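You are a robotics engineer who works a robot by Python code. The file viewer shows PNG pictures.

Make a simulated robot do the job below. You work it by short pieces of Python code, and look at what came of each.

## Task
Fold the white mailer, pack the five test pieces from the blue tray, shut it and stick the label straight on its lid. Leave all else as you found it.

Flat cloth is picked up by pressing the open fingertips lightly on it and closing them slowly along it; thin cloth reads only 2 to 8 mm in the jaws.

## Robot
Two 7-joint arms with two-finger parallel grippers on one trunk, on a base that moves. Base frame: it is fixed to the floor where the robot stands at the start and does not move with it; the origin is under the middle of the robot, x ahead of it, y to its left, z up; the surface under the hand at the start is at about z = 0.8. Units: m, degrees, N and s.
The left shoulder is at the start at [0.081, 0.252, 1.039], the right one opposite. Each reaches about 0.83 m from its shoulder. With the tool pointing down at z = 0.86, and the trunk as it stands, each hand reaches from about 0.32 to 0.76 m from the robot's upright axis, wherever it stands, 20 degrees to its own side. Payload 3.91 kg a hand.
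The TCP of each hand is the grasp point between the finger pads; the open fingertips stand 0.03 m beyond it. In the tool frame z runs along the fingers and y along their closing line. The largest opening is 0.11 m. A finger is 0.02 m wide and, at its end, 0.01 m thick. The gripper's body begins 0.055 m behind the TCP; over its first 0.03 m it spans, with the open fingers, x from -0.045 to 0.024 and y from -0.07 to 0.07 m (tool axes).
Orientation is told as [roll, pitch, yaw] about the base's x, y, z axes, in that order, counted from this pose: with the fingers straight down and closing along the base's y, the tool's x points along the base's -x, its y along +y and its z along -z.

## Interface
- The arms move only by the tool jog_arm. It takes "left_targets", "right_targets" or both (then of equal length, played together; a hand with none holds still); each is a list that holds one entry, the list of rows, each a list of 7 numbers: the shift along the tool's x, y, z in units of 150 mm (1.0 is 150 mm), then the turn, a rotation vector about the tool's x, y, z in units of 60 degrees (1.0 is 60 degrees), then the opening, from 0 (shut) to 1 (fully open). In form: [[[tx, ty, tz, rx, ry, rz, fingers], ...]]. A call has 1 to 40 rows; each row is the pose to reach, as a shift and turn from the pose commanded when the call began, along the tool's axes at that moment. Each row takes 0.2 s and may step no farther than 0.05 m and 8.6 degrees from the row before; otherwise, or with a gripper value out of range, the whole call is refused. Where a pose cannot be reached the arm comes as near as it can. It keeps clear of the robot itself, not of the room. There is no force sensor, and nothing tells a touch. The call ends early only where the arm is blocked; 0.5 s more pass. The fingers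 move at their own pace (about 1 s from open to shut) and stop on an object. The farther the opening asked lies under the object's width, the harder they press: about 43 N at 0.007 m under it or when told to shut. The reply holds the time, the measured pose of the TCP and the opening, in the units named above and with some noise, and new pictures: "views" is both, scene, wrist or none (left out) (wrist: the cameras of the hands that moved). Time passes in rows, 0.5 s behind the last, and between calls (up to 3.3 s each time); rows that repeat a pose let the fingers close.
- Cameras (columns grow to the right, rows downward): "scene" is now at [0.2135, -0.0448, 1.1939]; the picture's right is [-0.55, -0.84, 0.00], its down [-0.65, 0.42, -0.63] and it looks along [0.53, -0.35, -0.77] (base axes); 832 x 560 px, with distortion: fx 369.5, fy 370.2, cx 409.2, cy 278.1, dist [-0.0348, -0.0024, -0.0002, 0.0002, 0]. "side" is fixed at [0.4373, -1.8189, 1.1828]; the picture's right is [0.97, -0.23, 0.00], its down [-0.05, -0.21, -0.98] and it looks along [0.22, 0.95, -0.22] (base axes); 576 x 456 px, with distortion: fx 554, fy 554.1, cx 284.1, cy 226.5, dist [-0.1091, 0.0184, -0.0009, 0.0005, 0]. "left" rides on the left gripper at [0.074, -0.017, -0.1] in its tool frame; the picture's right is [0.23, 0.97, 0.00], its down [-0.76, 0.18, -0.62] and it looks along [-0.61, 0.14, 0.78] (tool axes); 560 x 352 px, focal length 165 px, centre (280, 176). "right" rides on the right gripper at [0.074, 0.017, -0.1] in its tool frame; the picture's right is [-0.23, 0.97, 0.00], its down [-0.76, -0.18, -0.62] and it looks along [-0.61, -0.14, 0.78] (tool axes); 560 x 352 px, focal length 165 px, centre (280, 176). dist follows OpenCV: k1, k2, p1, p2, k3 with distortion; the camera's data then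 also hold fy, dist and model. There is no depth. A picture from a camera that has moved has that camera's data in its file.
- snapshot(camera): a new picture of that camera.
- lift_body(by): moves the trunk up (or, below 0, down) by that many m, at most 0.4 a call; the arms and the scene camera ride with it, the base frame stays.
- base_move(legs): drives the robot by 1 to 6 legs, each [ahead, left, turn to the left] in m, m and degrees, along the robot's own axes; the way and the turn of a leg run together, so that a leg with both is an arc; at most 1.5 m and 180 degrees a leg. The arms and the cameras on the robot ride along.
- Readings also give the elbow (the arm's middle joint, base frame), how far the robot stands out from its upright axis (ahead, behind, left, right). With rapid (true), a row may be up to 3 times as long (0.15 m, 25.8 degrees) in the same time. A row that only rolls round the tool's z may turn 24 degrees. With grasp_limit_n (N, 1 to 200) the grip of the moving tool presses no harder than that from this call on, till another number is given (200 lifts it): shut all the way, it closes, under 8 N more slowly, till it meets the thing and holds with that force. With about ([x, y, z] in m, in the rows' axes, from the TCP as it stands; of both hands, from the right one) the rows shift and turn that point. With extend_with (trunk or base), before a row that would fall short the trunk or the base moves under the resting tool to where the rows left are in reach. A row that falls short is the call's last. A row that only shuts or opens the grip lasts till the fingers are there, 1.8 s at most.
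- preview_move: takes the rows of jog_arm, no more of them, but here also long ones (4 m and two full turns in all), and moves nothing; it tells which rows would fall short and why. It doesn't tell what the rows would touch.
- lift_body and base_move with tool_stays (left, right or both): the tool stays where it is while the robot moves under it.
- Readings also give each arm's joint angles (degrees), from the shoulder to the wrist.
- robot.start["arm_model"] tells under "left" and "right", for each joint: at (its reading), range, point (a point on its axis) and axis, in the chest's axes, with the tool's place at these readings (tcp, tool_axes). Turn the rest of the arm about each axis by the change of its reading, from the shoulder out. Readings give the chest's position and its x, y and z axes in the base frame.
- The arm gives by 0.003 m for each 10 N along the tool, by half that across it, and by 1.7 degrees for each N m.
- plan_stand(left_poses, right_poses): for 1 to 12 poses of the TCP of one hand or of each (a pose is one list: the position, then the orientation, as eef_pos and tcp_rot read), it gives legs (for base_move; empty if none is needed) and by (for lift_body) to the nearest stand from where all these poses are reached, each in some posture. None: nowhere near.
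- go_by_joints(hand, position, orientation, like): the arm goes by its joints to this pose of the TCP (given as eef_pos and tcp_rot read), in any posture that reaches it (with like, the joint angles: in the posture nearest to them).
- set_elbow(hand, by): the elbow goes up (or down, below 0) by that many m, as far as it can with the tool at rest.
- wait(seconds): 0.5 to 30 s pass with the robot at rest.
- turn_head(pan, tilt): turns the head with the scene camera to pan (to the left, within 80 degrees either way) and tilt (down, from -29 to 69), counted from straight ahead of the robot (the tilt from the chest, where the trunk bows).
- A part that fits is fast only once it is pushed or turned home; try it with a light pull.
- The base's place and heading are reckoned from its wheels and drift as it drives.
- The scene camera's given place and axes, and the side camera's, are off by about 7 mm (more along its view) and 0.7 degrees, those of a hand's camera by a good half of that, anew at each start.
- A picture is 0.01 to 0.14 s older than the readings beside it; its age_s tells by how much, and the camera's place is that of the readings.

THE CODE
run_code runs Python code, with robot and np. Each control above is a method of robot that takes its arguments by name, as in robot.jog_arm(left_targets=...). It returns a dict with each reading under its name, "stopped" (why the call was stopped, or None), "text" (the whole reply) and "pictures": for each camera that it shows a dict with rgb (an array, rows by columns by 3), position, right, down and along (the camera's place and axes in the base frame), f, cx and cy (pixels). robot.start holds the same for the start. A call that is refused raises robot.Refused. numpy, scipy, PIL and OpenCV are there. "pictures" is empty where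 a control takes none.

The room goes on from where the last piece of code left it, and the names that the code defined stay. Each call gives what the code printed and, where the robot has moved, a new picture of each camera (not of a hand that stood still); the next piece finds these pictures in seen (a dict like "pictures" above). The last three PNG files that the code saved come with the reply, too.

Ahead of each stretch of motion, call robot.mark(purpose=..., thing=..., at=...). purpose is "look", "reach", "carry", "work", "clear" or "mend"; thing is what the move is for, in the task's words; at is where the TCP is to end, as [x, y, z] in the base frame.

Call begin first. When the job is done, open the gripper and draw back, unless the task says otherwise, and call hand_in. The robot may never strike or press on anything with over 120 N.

Request:
begin()

```text
The code runs in /workdir/runs/start0.
t: 0.0
left_eef_pos: [0.4326, 0.0245, 0.9706]
left_tcp_rot: [0.0, 0.1, 0.2]
left_width: 0.11
left_joint angles: [146.7, 18.4, -94.6, 105.5, -68.1, 87.0, -94.2]
left_elbow: [0.3789, 0.3258, 1.164]
right_eef_pos: [0.4258, -0.4441, 0.9353]
right_tcp_rot: [0.0, 0.0, 0.0]
right_width: 0.11
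right_joint angles: [19.9, 111.8, 14.7, 113.0, 109.6, -81.8, 27.0]
right_elbow: [0.1396, -0.5582, 1.16]
trunk travel left (down, up): [-0.3, 0.214]
robot x, y, heading: [-0.0025, -0.0021, 0.1]
stands out: [0.48, 0.316, 0.384, 0.635]
chest position: [0.0644, 0.0, 1.0498]
chest axes: [[0.8328, 0.0, -0.5536], [0.0, 1.0, 0.0], [0.5536, 0.0, 0.8328]]
head pan, tilt: [-33.3, 50.6]
at 0 s; pictures: scene, right, left, side
```

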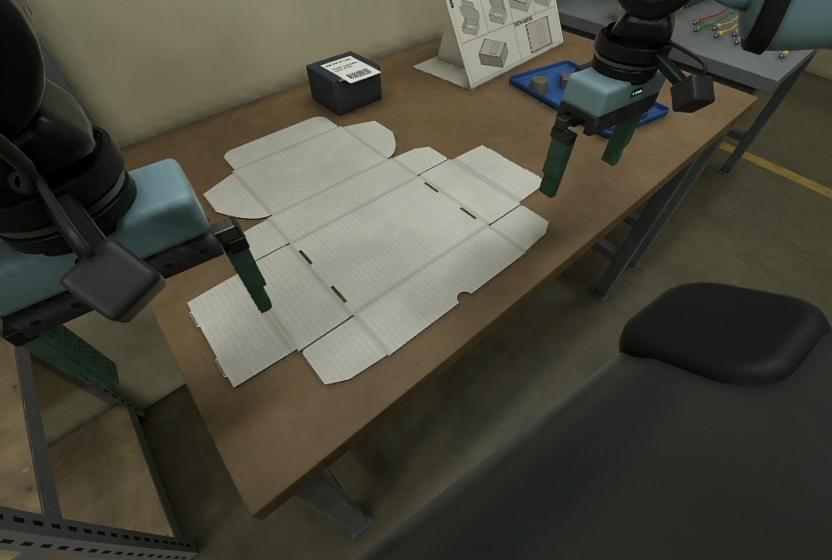

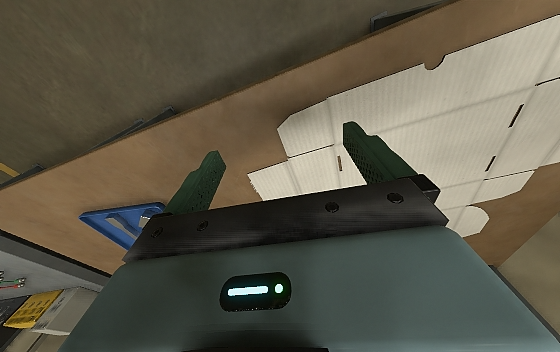

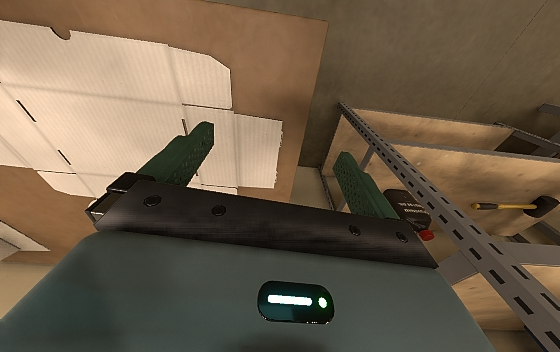

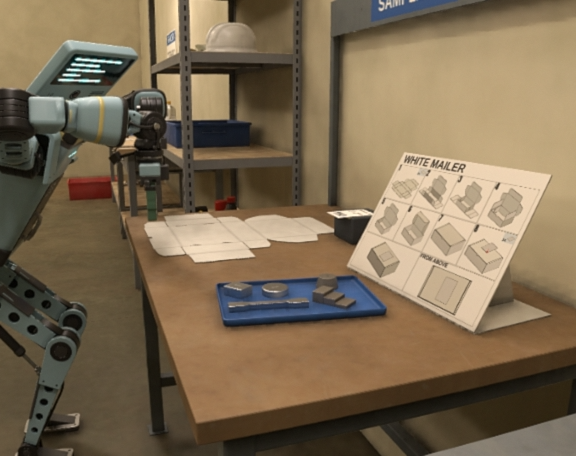

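```python
from PIL import Image
import cv2, json
print(robot.start.keys())
for k,v in robot.start.items():
    if k not in('pictures','text'): print(k,v)
P=robot.start['pictures']
for k,v in P.items():
    print(k,{a:b for a,b in v.items() if a!='rgb'})
def crop(img,x0,y0,x1,y1,s,name):
    im=Image.fromarray(img[y0:y1,x0:x1]).resize(((x1-x0)*s,(y1-y0)*s),Image.LANCZOS); im.save(name)
crop(P['side']['rgb'],340,140,576,345,5,'card.png')
crop(P['scene']['rgb'],170,90,570,400,3,'blank.png')
crop(P['side']['rgb'],130,190,400,340,5,'tray.png')
```

```text
dict_keys(['stopped', 'text', 't', 'left_eef_pos', 'left_tcp_rot', 'left_width', 'left_joint angles', 'left_elbow', 'right_eef_pos', 'right_tcp_rot', 'right_width', 'right_joint angles', 'right_elbow', 'trunk travel left (down, up)', 'robot x, y, heading', 'stands out', 'chest position', 'chest axes', 'head pan, tilt', 'pictures', 'arm_model'])
stopped None
t 0.0
left_eef_pos [0.4326, 0.0245, 0.9706]
left_tcp_rot [0.0, 0.1, 0.2]
left_width 0.11
left_joint angles [146.7, 18.4, -94.6, 105.5, -68.1, 87.0, -94.2]
left_elbow [0.3789, 0.3258, 1.164]
right_eef_pos [0.4258, -0.4441, 0.9353]
right_tcp_rot [0.0, 0.0, 0.0]
right_width 0.11
right_joint angles [19.9, 111.8, 14.7, 113.0, 109.6, -81.8, 27.0]
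right_elbow [0.1396, -0.5582, 1.16]
trunk travel left (down, up) [-0.3, 0.214]
robot x, y, heading [-0.0025, -0.0021, 0.1]
stands out [0.48, 0.316, 0.384, 0.635]
chest position [0.0644, 0.0, 1.0498]
chest axes [[0.8328, 0.0, -0.5536], [0.0, 1.0, 0.0], [0.5536, 0.0, 0.8328]]
head pan, tilt [-33.3, 50.6]
arm_model {'left': {'at': [146.74, 18.35, -94.56, 105.48, -68.13, 87.05, -94.23], 'range': [[-66.0, 170.0], [-23.0, 147.0], [-147.0, 147.0], [2.0, 144.0], [-164.0, 164.0], [-115.0, 115.0], [-172.0, 172.0]], 'point': [[0.02, 0.182, 0.0], [0.02, 0.252, 0.0], [0.072, 0.2834, 0.0792], [0.2004, 0.3284, 0.2707], [0.2263, 0.2321, 0.2953], [0.2453, 0.024, 0.2951], [0.2758, 0.024, 0.2494]], 'axis': [[0.0, -1.0, 0.0], [-0.8362, 0.0, 0.5484], [-0.5205, -0.3149, -0.7937], [0.8199, 0.0754, -0.5676], [-0.091, 0.9958, 0.0009], [0.83, 0.0754, 0.5527], [-0.5543, 0.0003, 0.8323]], 'slides': [False, False, False, False, False, False, False], 'tcp': [0.3506, 0.024, 0.137], 'tool_axes': [[-0.8323, -0.0016, -0.5543], [-0.0011, 1.0, -0.0011], [0.5543, -0.0003, -0.8323]]}, 'right': {'at': [19.88, 111.82, 14.69, 113.04, 109.58, -81.79, 27.04], 'range': [[-66.0, 170.0], [-23.0, 147.0], [-147.0, 147.0], [2.0, 144.0], [-164.0, 164.0], [-115.0, 115.0], [-172.0, 172.0]], 'point': [[0.02, -0.182, 0.0], [0.02, -0.252, 0.0], [0.0074, -0.3447, 0.0349], [0.0028, -0.5581, 0.1328], [0.089, -0.5384, 0.1853], [0.2588, -0.4444, 0.2625], [0.2893, -0.4444, 0.2167]], 'axis': [[0.0, -1.0, 0.0], [-0.9404, 0.0, -0.34], [-0.1264, -0.9283, 0.3496], [-0.5438, 0.3596, 0.7583], [0.8129, 0.4501, 0.3695], [0.3787, -0.8906, 0.2519], [0.5541, 0.0002, -0.8325]], 'slides': [False, False, False, False, False, False, False], 'tcp': [0.3641, -0.4443, 0.1043], 'tool_axes': [[-0.8325, -0.0002, -0.5541], [-0.0002, 1.0, 0.0], [0.5541,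 0.0002, -0.8325]]}}
scene {'position': array([ 0.2135, -0.0448,  1.1939]), 'right': array([-0.5489, -0.8359,  0.    ]), 'down': array([-0.6458,  0.4241, -0.6349]), 'along': array([ 0.5307, -0.3485, -0.7726]), 'f': 369.5, 'cx': 409.2, 'cy': 278.1, 'fy': 370.2, 'dist': array([-0.0348, -0.0024, -0.0002,  0.0002,  0.    ]), 'model': 'radial', 'age_s': 0.097}
right {'position': array([ 0.3499, -0.4267,  1.0345]), 'right': array([ 2.271e-01,  9.739e-01, -7.000e-04]), 'down': array([ 0.7611, -0.1771,  0.6241]), 'along': array([ 0.6076, -0.1423, -0.7813]), 'f': 165.2, 'cx': 280.0, 'cy': 176.0, 'age_s': 0.111}
left {'position': array([0.3575, 0.0069, 1.0706]), 'right': array([-2.288e-01,  9.735e-01, -3.000e-04]), 'down': array([0.7612, 0.179 , 0.6234]), 'along': array([ 0.6068,  0.1423, -0.782 ]), 'f': 165.2, 'cx': 280.0, 'cy': 176.0, 'age_s': 0.086}
side {'position': array([ 0.4373, -1.8189,  1.1828]), 'right': array([ 0.9738, -0.2275,  0.    ]), 'down': array([-0.0498, -0.2133, -0.9757]), 'along': array([ 0.222 ,  0.9501, -0.2191]), 'f': 554.0, 'cx': 284.1, 'cy': 226.5, 'fy': 554.1, 'dist': array([-0.1091,  0.0184, -0.0009,  0.0005,  0.    ]), 'model': 'radial', 'age_s': 0.114}
at 0 s; pictures: card.png, blank.png, tray.png
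```

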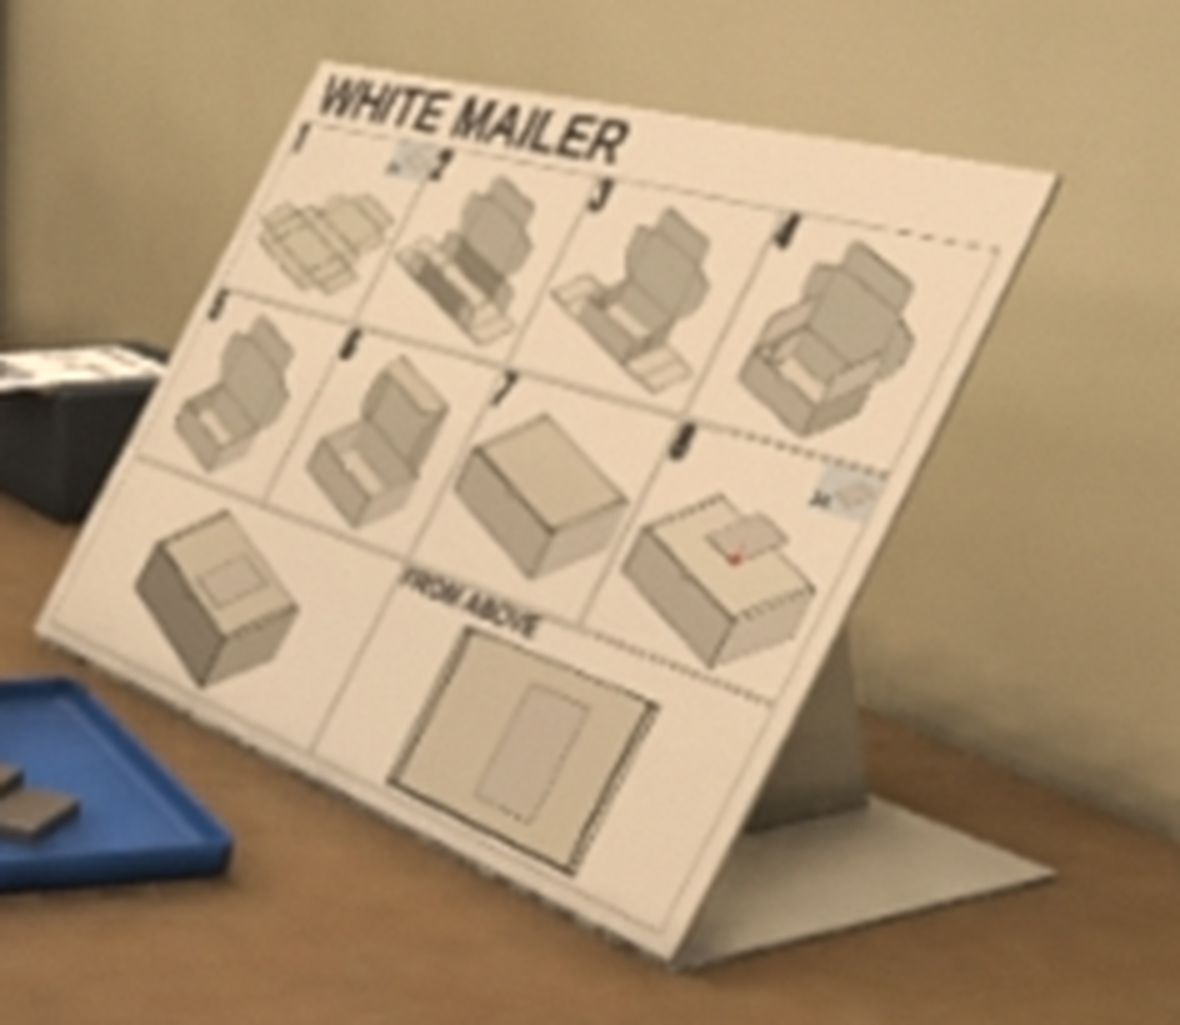

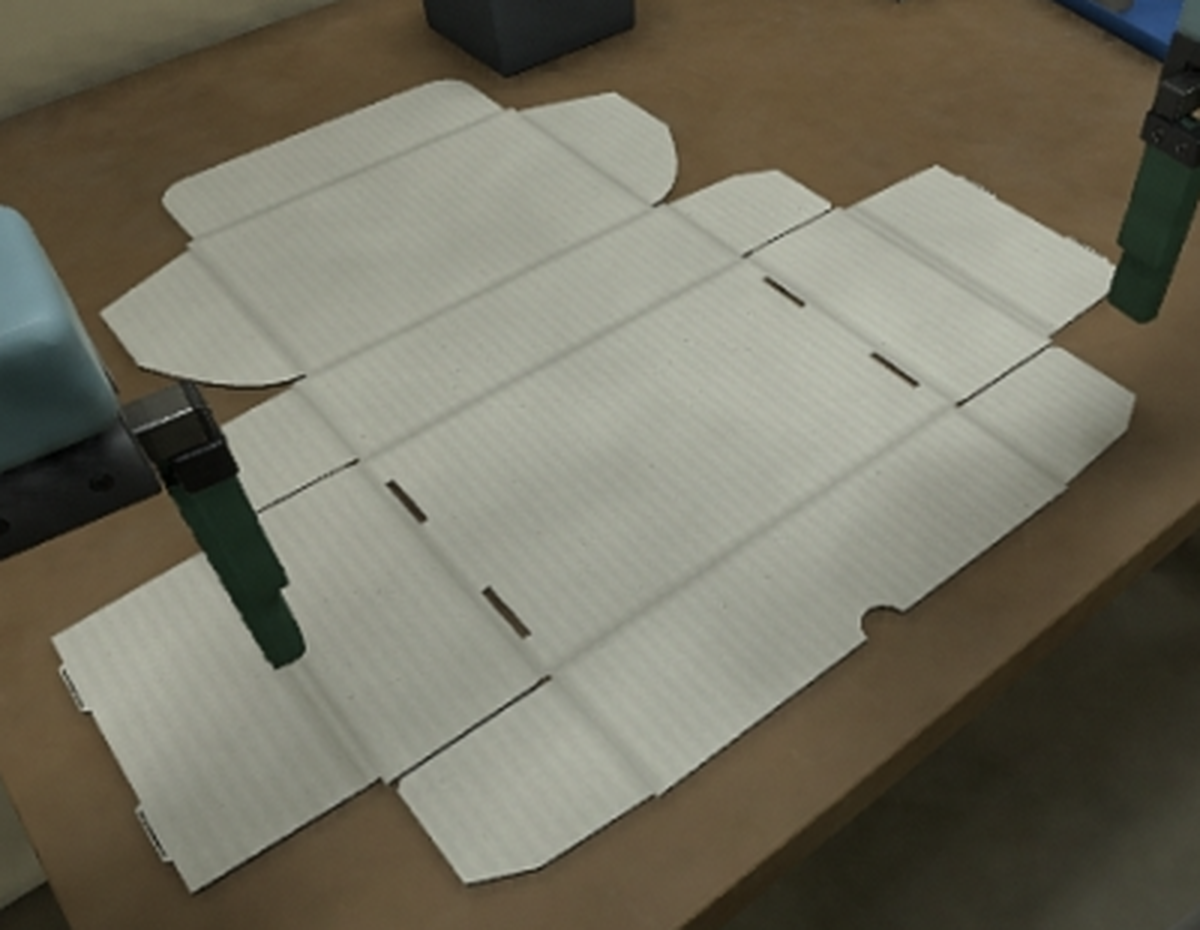

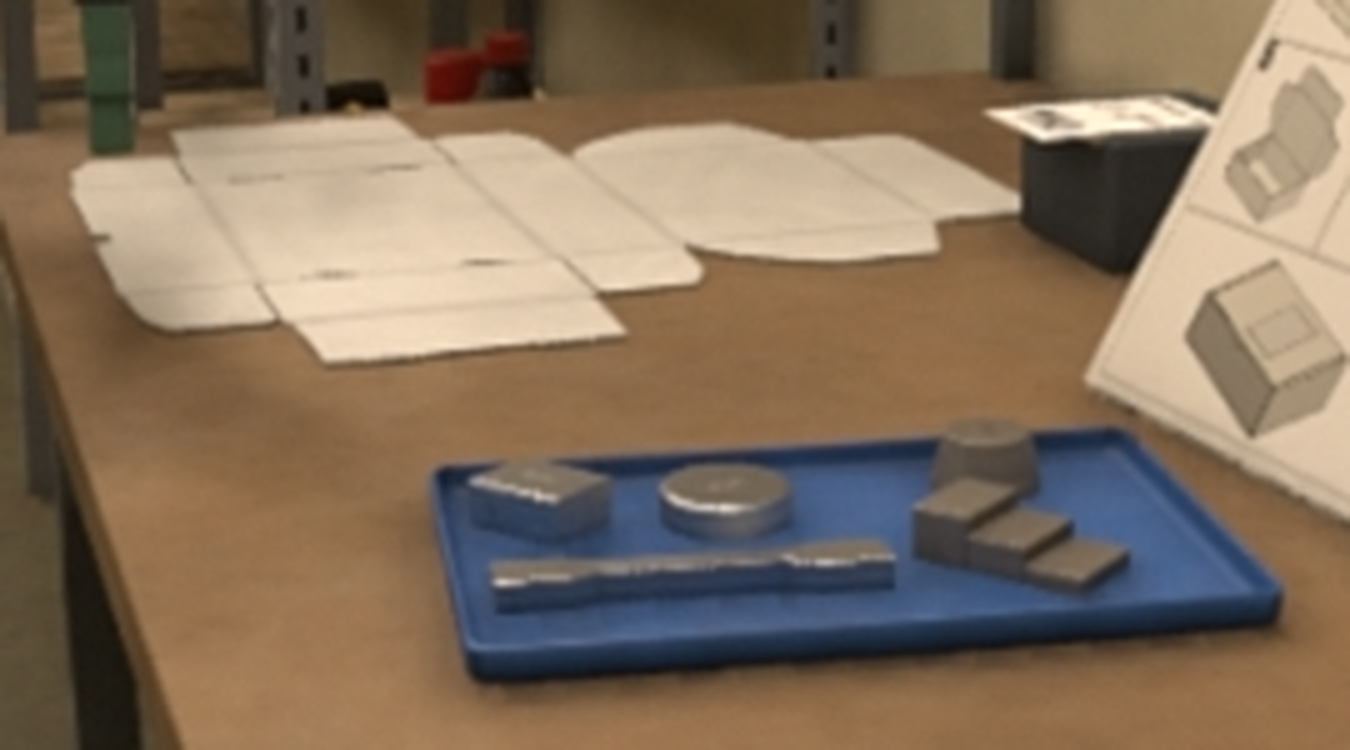

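```python
from scipy.spatial.transform import Rotation as Rot
from scipy.optimize import least_squares
np.set_printoptions(precision=4,suppress=True,linewidth=150)
def camK(c):
    return np.array([[c['f'],0,c['cx']],[0,c.get('fy',c['f']),c['cy']],[0,0,1.]]), np.array(c.get('dist',np.zeros(5)),float)
def camR(c):
    R=np.array([c['right'],c['down'],c['along']],float)
    u,s,vt=np.linalg.svd(R); return u@vt
def proj(c,X):
    X=np.atleast_2d(np.array(X,float)); K,d=camK(c); R=camR(c)
    Y=(X-c['position'])@R.T
    x=Y[:,0]/Y[:,2]; y=Y[:,1]/Y[:,2]; r2=x*x+y*y
    k=1+d[0]*r2+d[1]*r2**2+d[4]*r2**3
    xd=x*k+2*d[2]*x*y+d[3]*(r2+2*x*x); yd=y*k+d[2]*(r2+2*y*y)+2*d[3]*x*y
    uv=np.stack([K[0,0]*xd+K[0,2],K[1,1]*yd+K[1,2]],1)
    uv[(Y[:,2]<=0.005)|((r2>3)&(abs(d[0])>0))]=-9999
    return uv
def ray(c,uv):
    K,d=camK(c); uv=np.atleast_2d(np.array(uv,float))
    n=cv2.undistortPoints(uv.reshape(-1,1,2),K,d).reshape(-1,2)
    D=np.c_[n,np.ones(len(n))]@camR(c)
    return D/np.linalg.norm(D,axis=1,keepdims=True)
def onz(c,uv,z):
    D=ray(c,uv); t=(z-c['position'][2])/D[:,2]
    return c['position']+D*t[:,None]
def tri(obs):
    A=np.zeros((3,3));b=np.zeros(3)
    for c,uv in obs:
        d=ray(c,uv)[0]; M=np.eye(3)-np.outer(d,d); A+=M;b+=M@c['position']
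    X=np.linalg.solve(A,b)
    return X,[np.linalg.norm(np.cross(X-c['position'],ray(c,uv)[0])) for c,uv in obs]
def ortho(c,z,x0,x1,y0,y1,res=0.0006,grid=0.05,name=None):
    # picture: up = +x, left = +y
    xs=np.arange(x1,x0,-res); ys=np.arange(y1,y0,-res)
    Yg,Xg=np.meshgrid(ys,xs)
    uv=proj(c,np.c_[Xg.ravel(),Yg.ravel(),np.full(Xg.size,z)]).astype(np.float32)
    im=cv2.remap(c['rgb'],uv[:,0].reshape(Xg.shape),uv[:,1].reshape(Xg.shape),cv2.INTER_CUBIC)
    im=np.ascontiguousarray(im)
    if grid:
        for x in np.arange(np.ceil(x0/grid)*grid,x1,grid):
            r=int(round((x1-x)/res)); cv2.putText(im,'%.2f'%x,(2,r-2),0,0.4,(255,255,0),1)
            for y in np.arange(np.ceil(y0/grid)*grid,y1,grid):
                cc=int(round((y1-y)/res)); cv2.drawMarker(im,(cc,r),(255,0,0),cv2.MARKER_CROSS,7,1)
        for y in np.arange(np.ceil(y0/grid)*grid,y1,grid):
            cc=int(round((y1-y)/res)); cv2.putText(im,'%.2f'%y,(cc-15,12),0,0.4,(255,255,0),1)
    if name: Image.fromarray(im).save(name)
    return im
S0=P['scene'];D0=P['side'];L0=P['left'];R0=P['right']
ortho(S0,0.8,0.25,0.95,-0.55,0.15,name='o1.png')
ortho(L0,0.8,0.25,0.95,-0.55,0.15,name='o2.png')
ortho(R0,0.8,0.25,0.95,-0.55,0.15,name='o3.png')
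```

```text
at 0 s; pictures: o1.png, o2.png, o3.png
```

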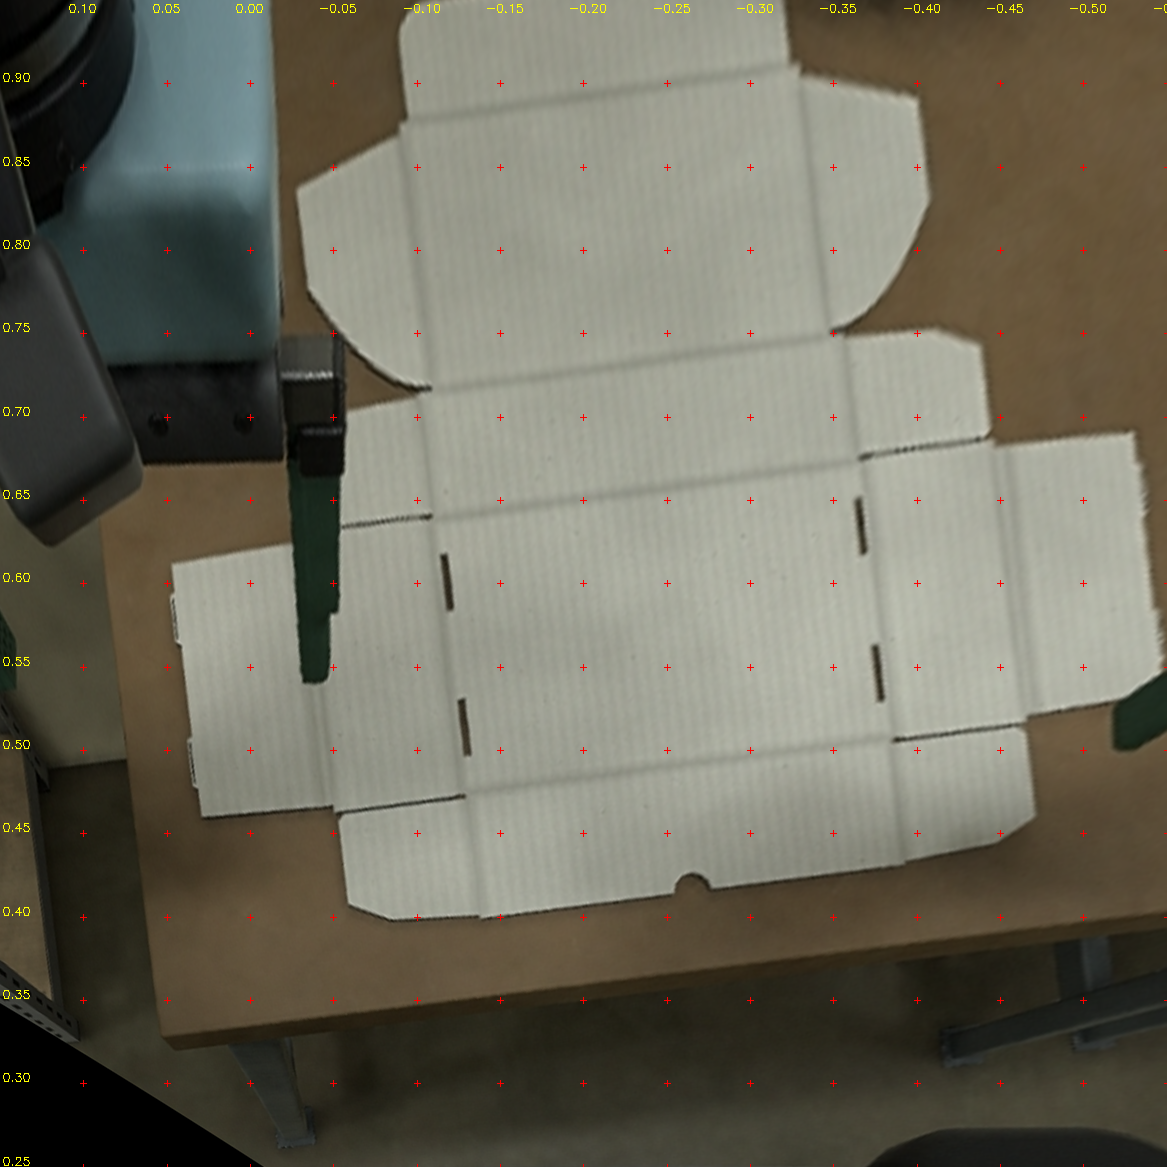

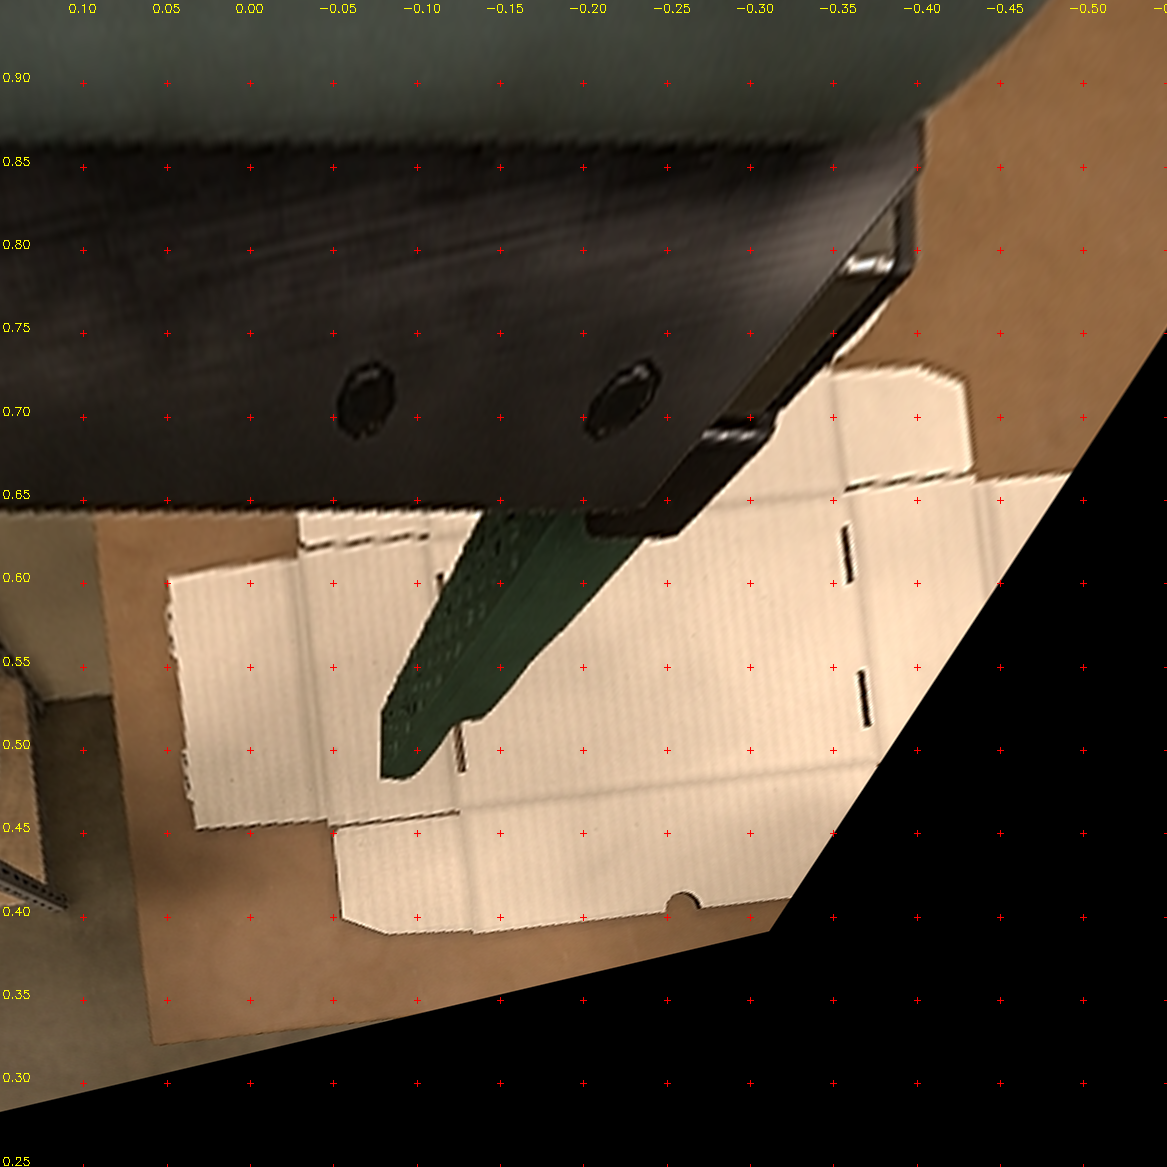

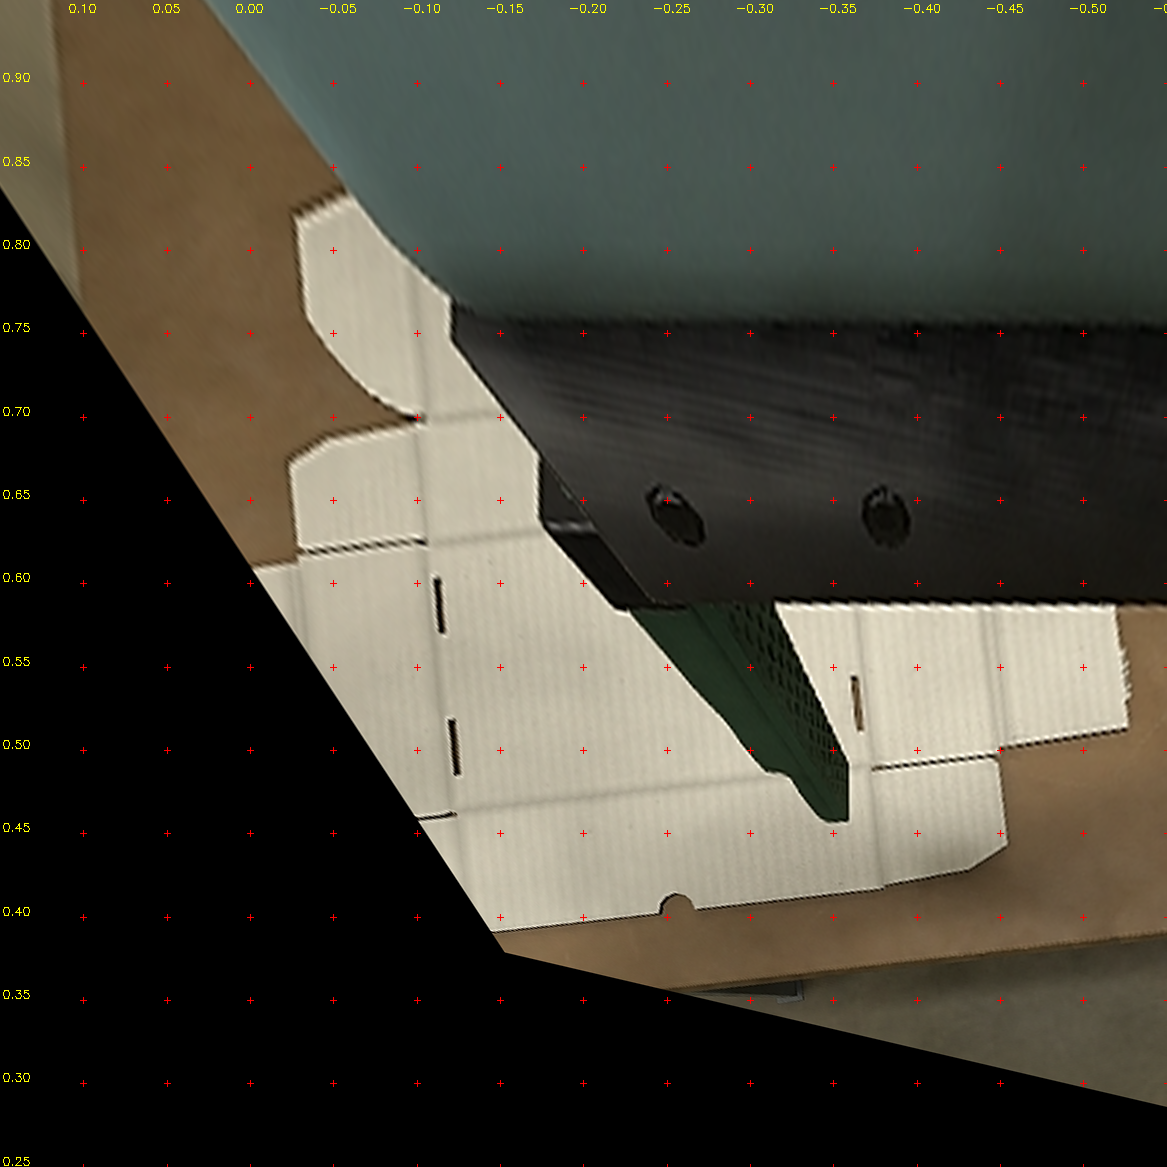

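```python
def snap(cam,n=1):
    cs=[robot.snapshot(camera=cam)['pictures'][cam] for i in range(n)]
    c=dict(cs[-1]); c['rgb']=np.mean([k['rgb'].astype(np.float32) for k in cs],0).round().astype(np.uint8)
    for key in('position','right','down','along'): c[key]=np.mean([k[key] for k in cs],0)
    return c
r=robot.snapshot(camera='side'); print({k:v for k,v in r.items() if k!='pictures'})
S0=snap('scene',4);D0=snap('side',6);L0=snap('left',4);R0=snap('right',4)
# rectify card
src=np.float32([[340+322/5,140+62/5],[340+1060/5,140+175/5],[340+680/5,140+965/5],[340+35/5,140+630/5]])-0.4
H=cv2.getPerspectiveTransform(src,np.float32([[0,0],[1200,0],[1200,850],[0,850]]))
Image.fromarray(cv2.warpPerspective(D0['rgb'],H,(1200,850),flags=cv2.INTER_CUBIC)).save('card.png')
crop(S0['rgb'],290,0,690,200,4,'a.png')
crop(D0['rgb'],130,195,380,275,6,'b.png')
```

```text
{'stopped': None, 'text': 'taken', 'taken': ''}
at 0 s; pictures: card.png, a.png, b.png
```

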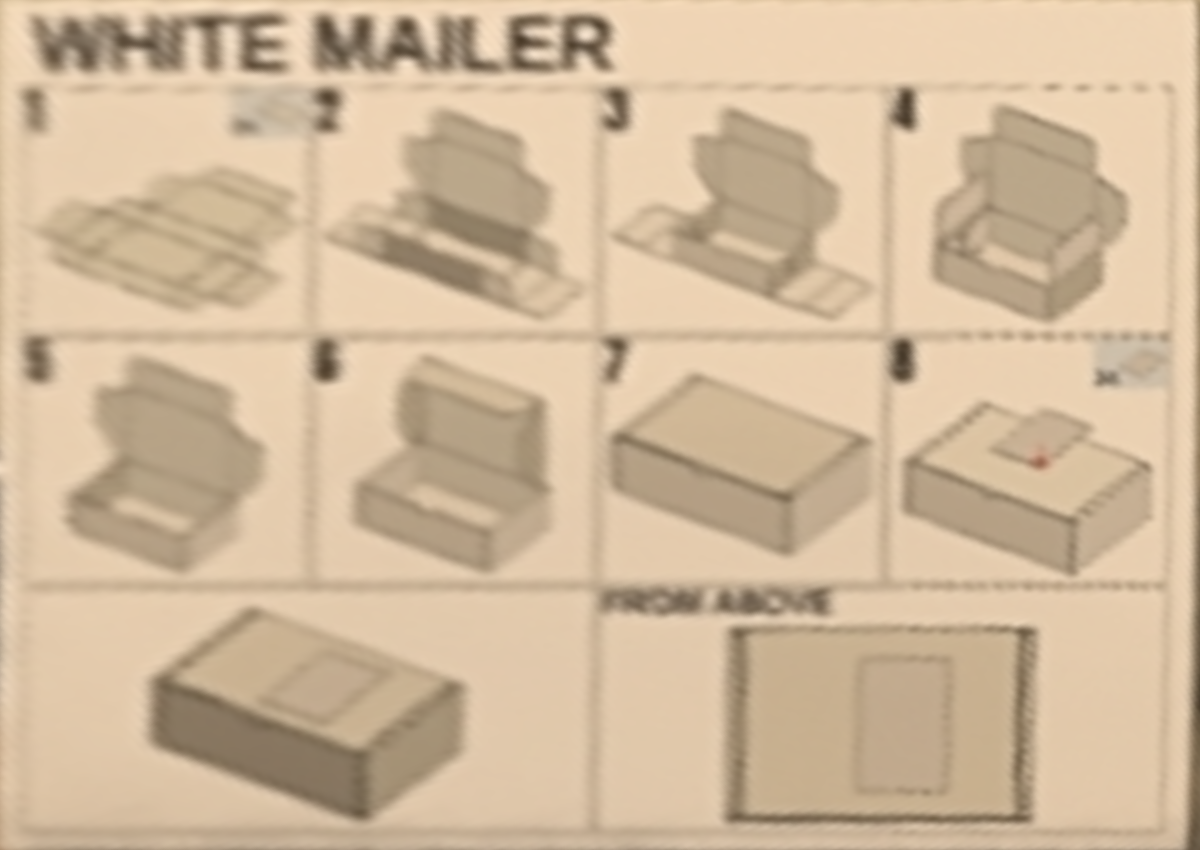

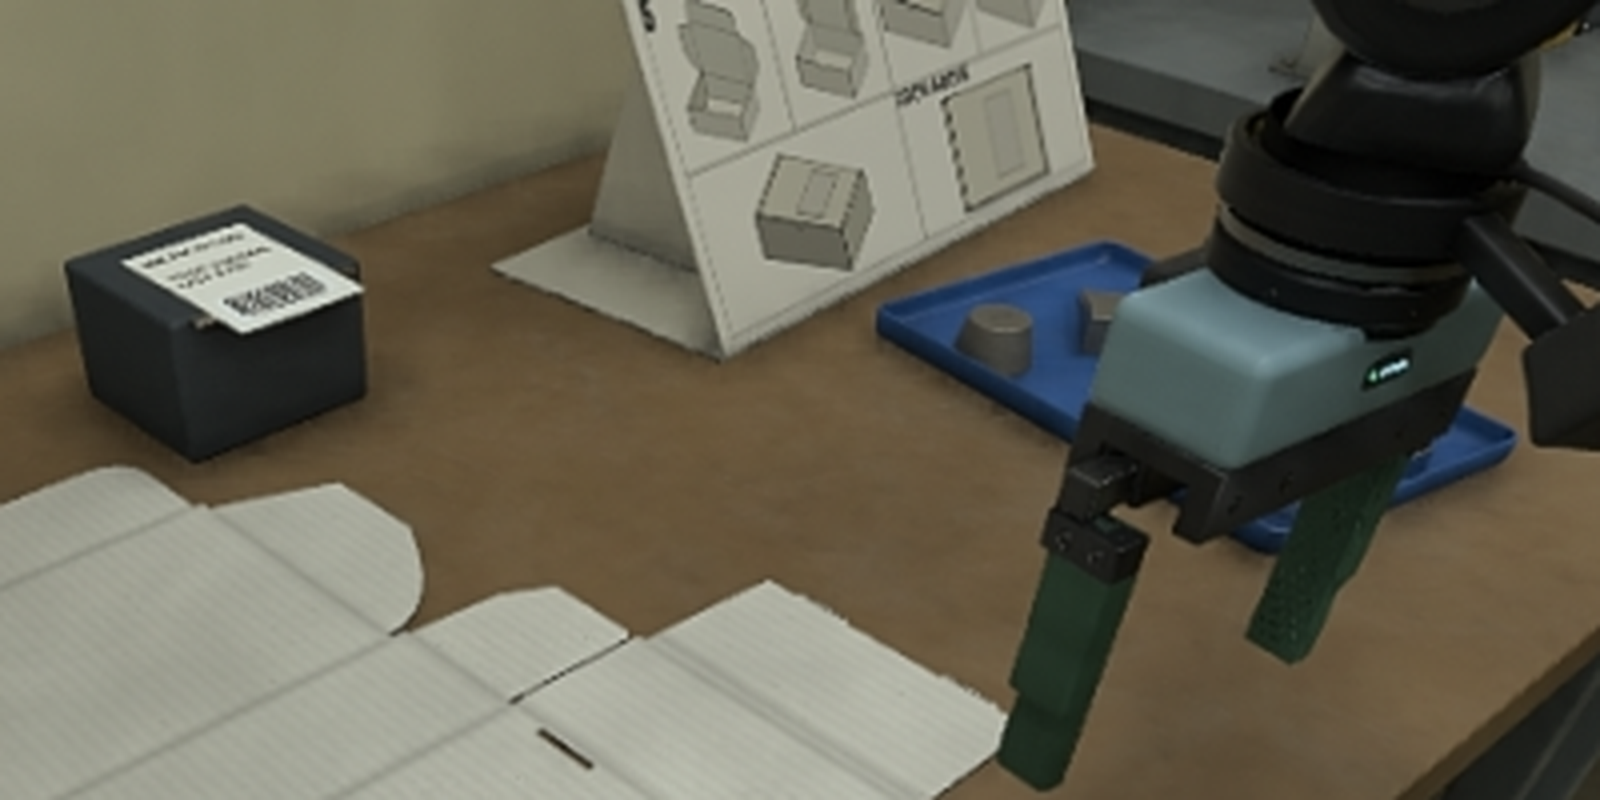

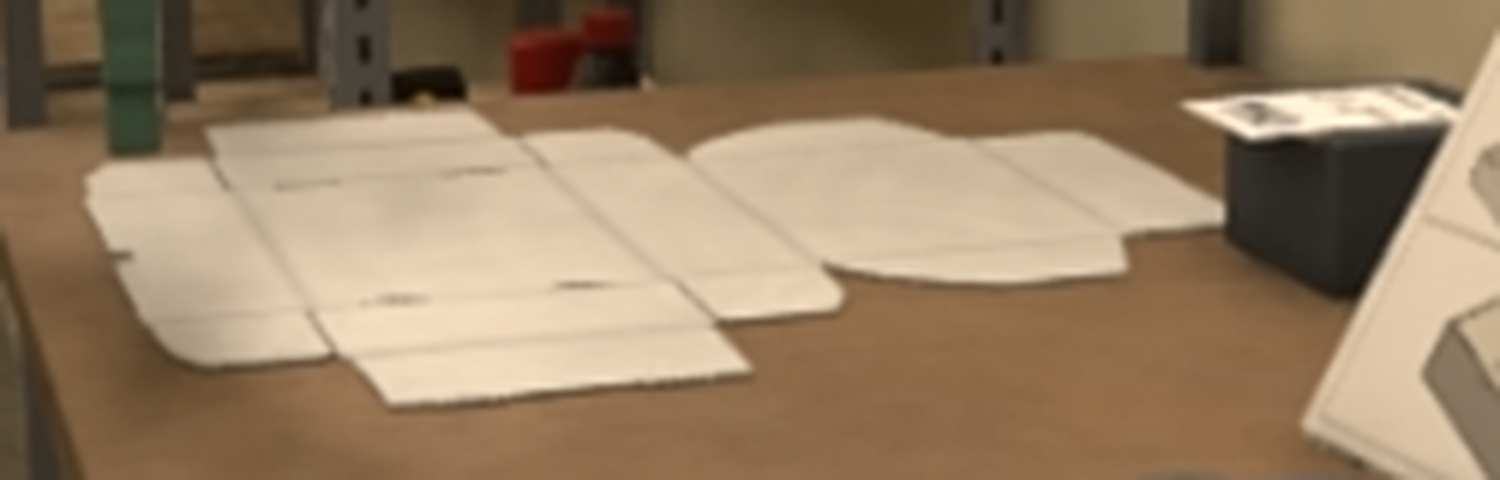

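```python
R00=np.diag([-1.,1,-1])
def rpy2R(rpy): return Rot.from_euler('xyz',rpy,degrees=True).as_matrix()@R00
def R2rpy(R): return Rot.from_matrix(R@R00.T).as_euler('xyz',degrees=True)
st=robot.start
def tips(r,h,w=None):
    p=np.array(r[h+'_eef_pos']);R=rpy2R(r[h+'_tcp_rot']);w=r[h+'_width'] if w is None else w
    pts=[]
    for s in(1,-1):
        for (a,b) in((.01,0),(-.01,0),(-.01,.01),(.01,.01)):
            pts.append(p+R@np.array([a,s*(w/2+b),0.03]))
    return np.array(pts)
def zoom(c,x0,y0,x1,y1,s,pts=None,name=None,gain=1.0,ticks=True):
    im=cv2.resize(c['rgb'][y0:y1,x0:x1],None,fx=s,fy=s,interpolation=cv2.INTER_CUBIC)
    if gain!=1: im=(255*(im/255.)**(1/gain)).astype(np.uint8)
    im=np.ascontiguousarray(im)
    if pts is not None:
        for i,(u,v) in enumerate(proj(c,pts)):
            q=(int(round((u-x0+.5)*s-.5)),int(round((v-y0+.5)*s-.5)))
            cv2.circle(im,q,2,(255,0,0),-1); cv2.putText(im,str(i),(q[0]+3,q[1]-3),0,0.35,(255,255,0),1)
    if name: Image.fromarray(im).save(name)
    return im
T=np.r_[tips(st,'left'),tips(st,'right')]
a=zoom(S0,520,110,660,210,7,T,gain=1.6); b=zoom(S0,200,230,300,330,7,T,gain=1.6)
Image.fromarray(np.hstack([a,b])).save('a.png')
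a=zoom(L0,160,110,410,230,6,T[:8],gain=1.6); b=zoom(R0,160,110,410,230,6,T[8:],gain=1.6)
Image.fromarray(np.vstack([a,b])).save('b.png')
a=zoom(S0,0,310,140,410,7,T,gain=1.6); b=zoom(D0,110,140,210,240,7,T,gain=1.6)
Image.fromarray(np.hstack([a,b])).save('c.png')
```

```text
at 0 s; pictures: a.png, b.png, c.png
```

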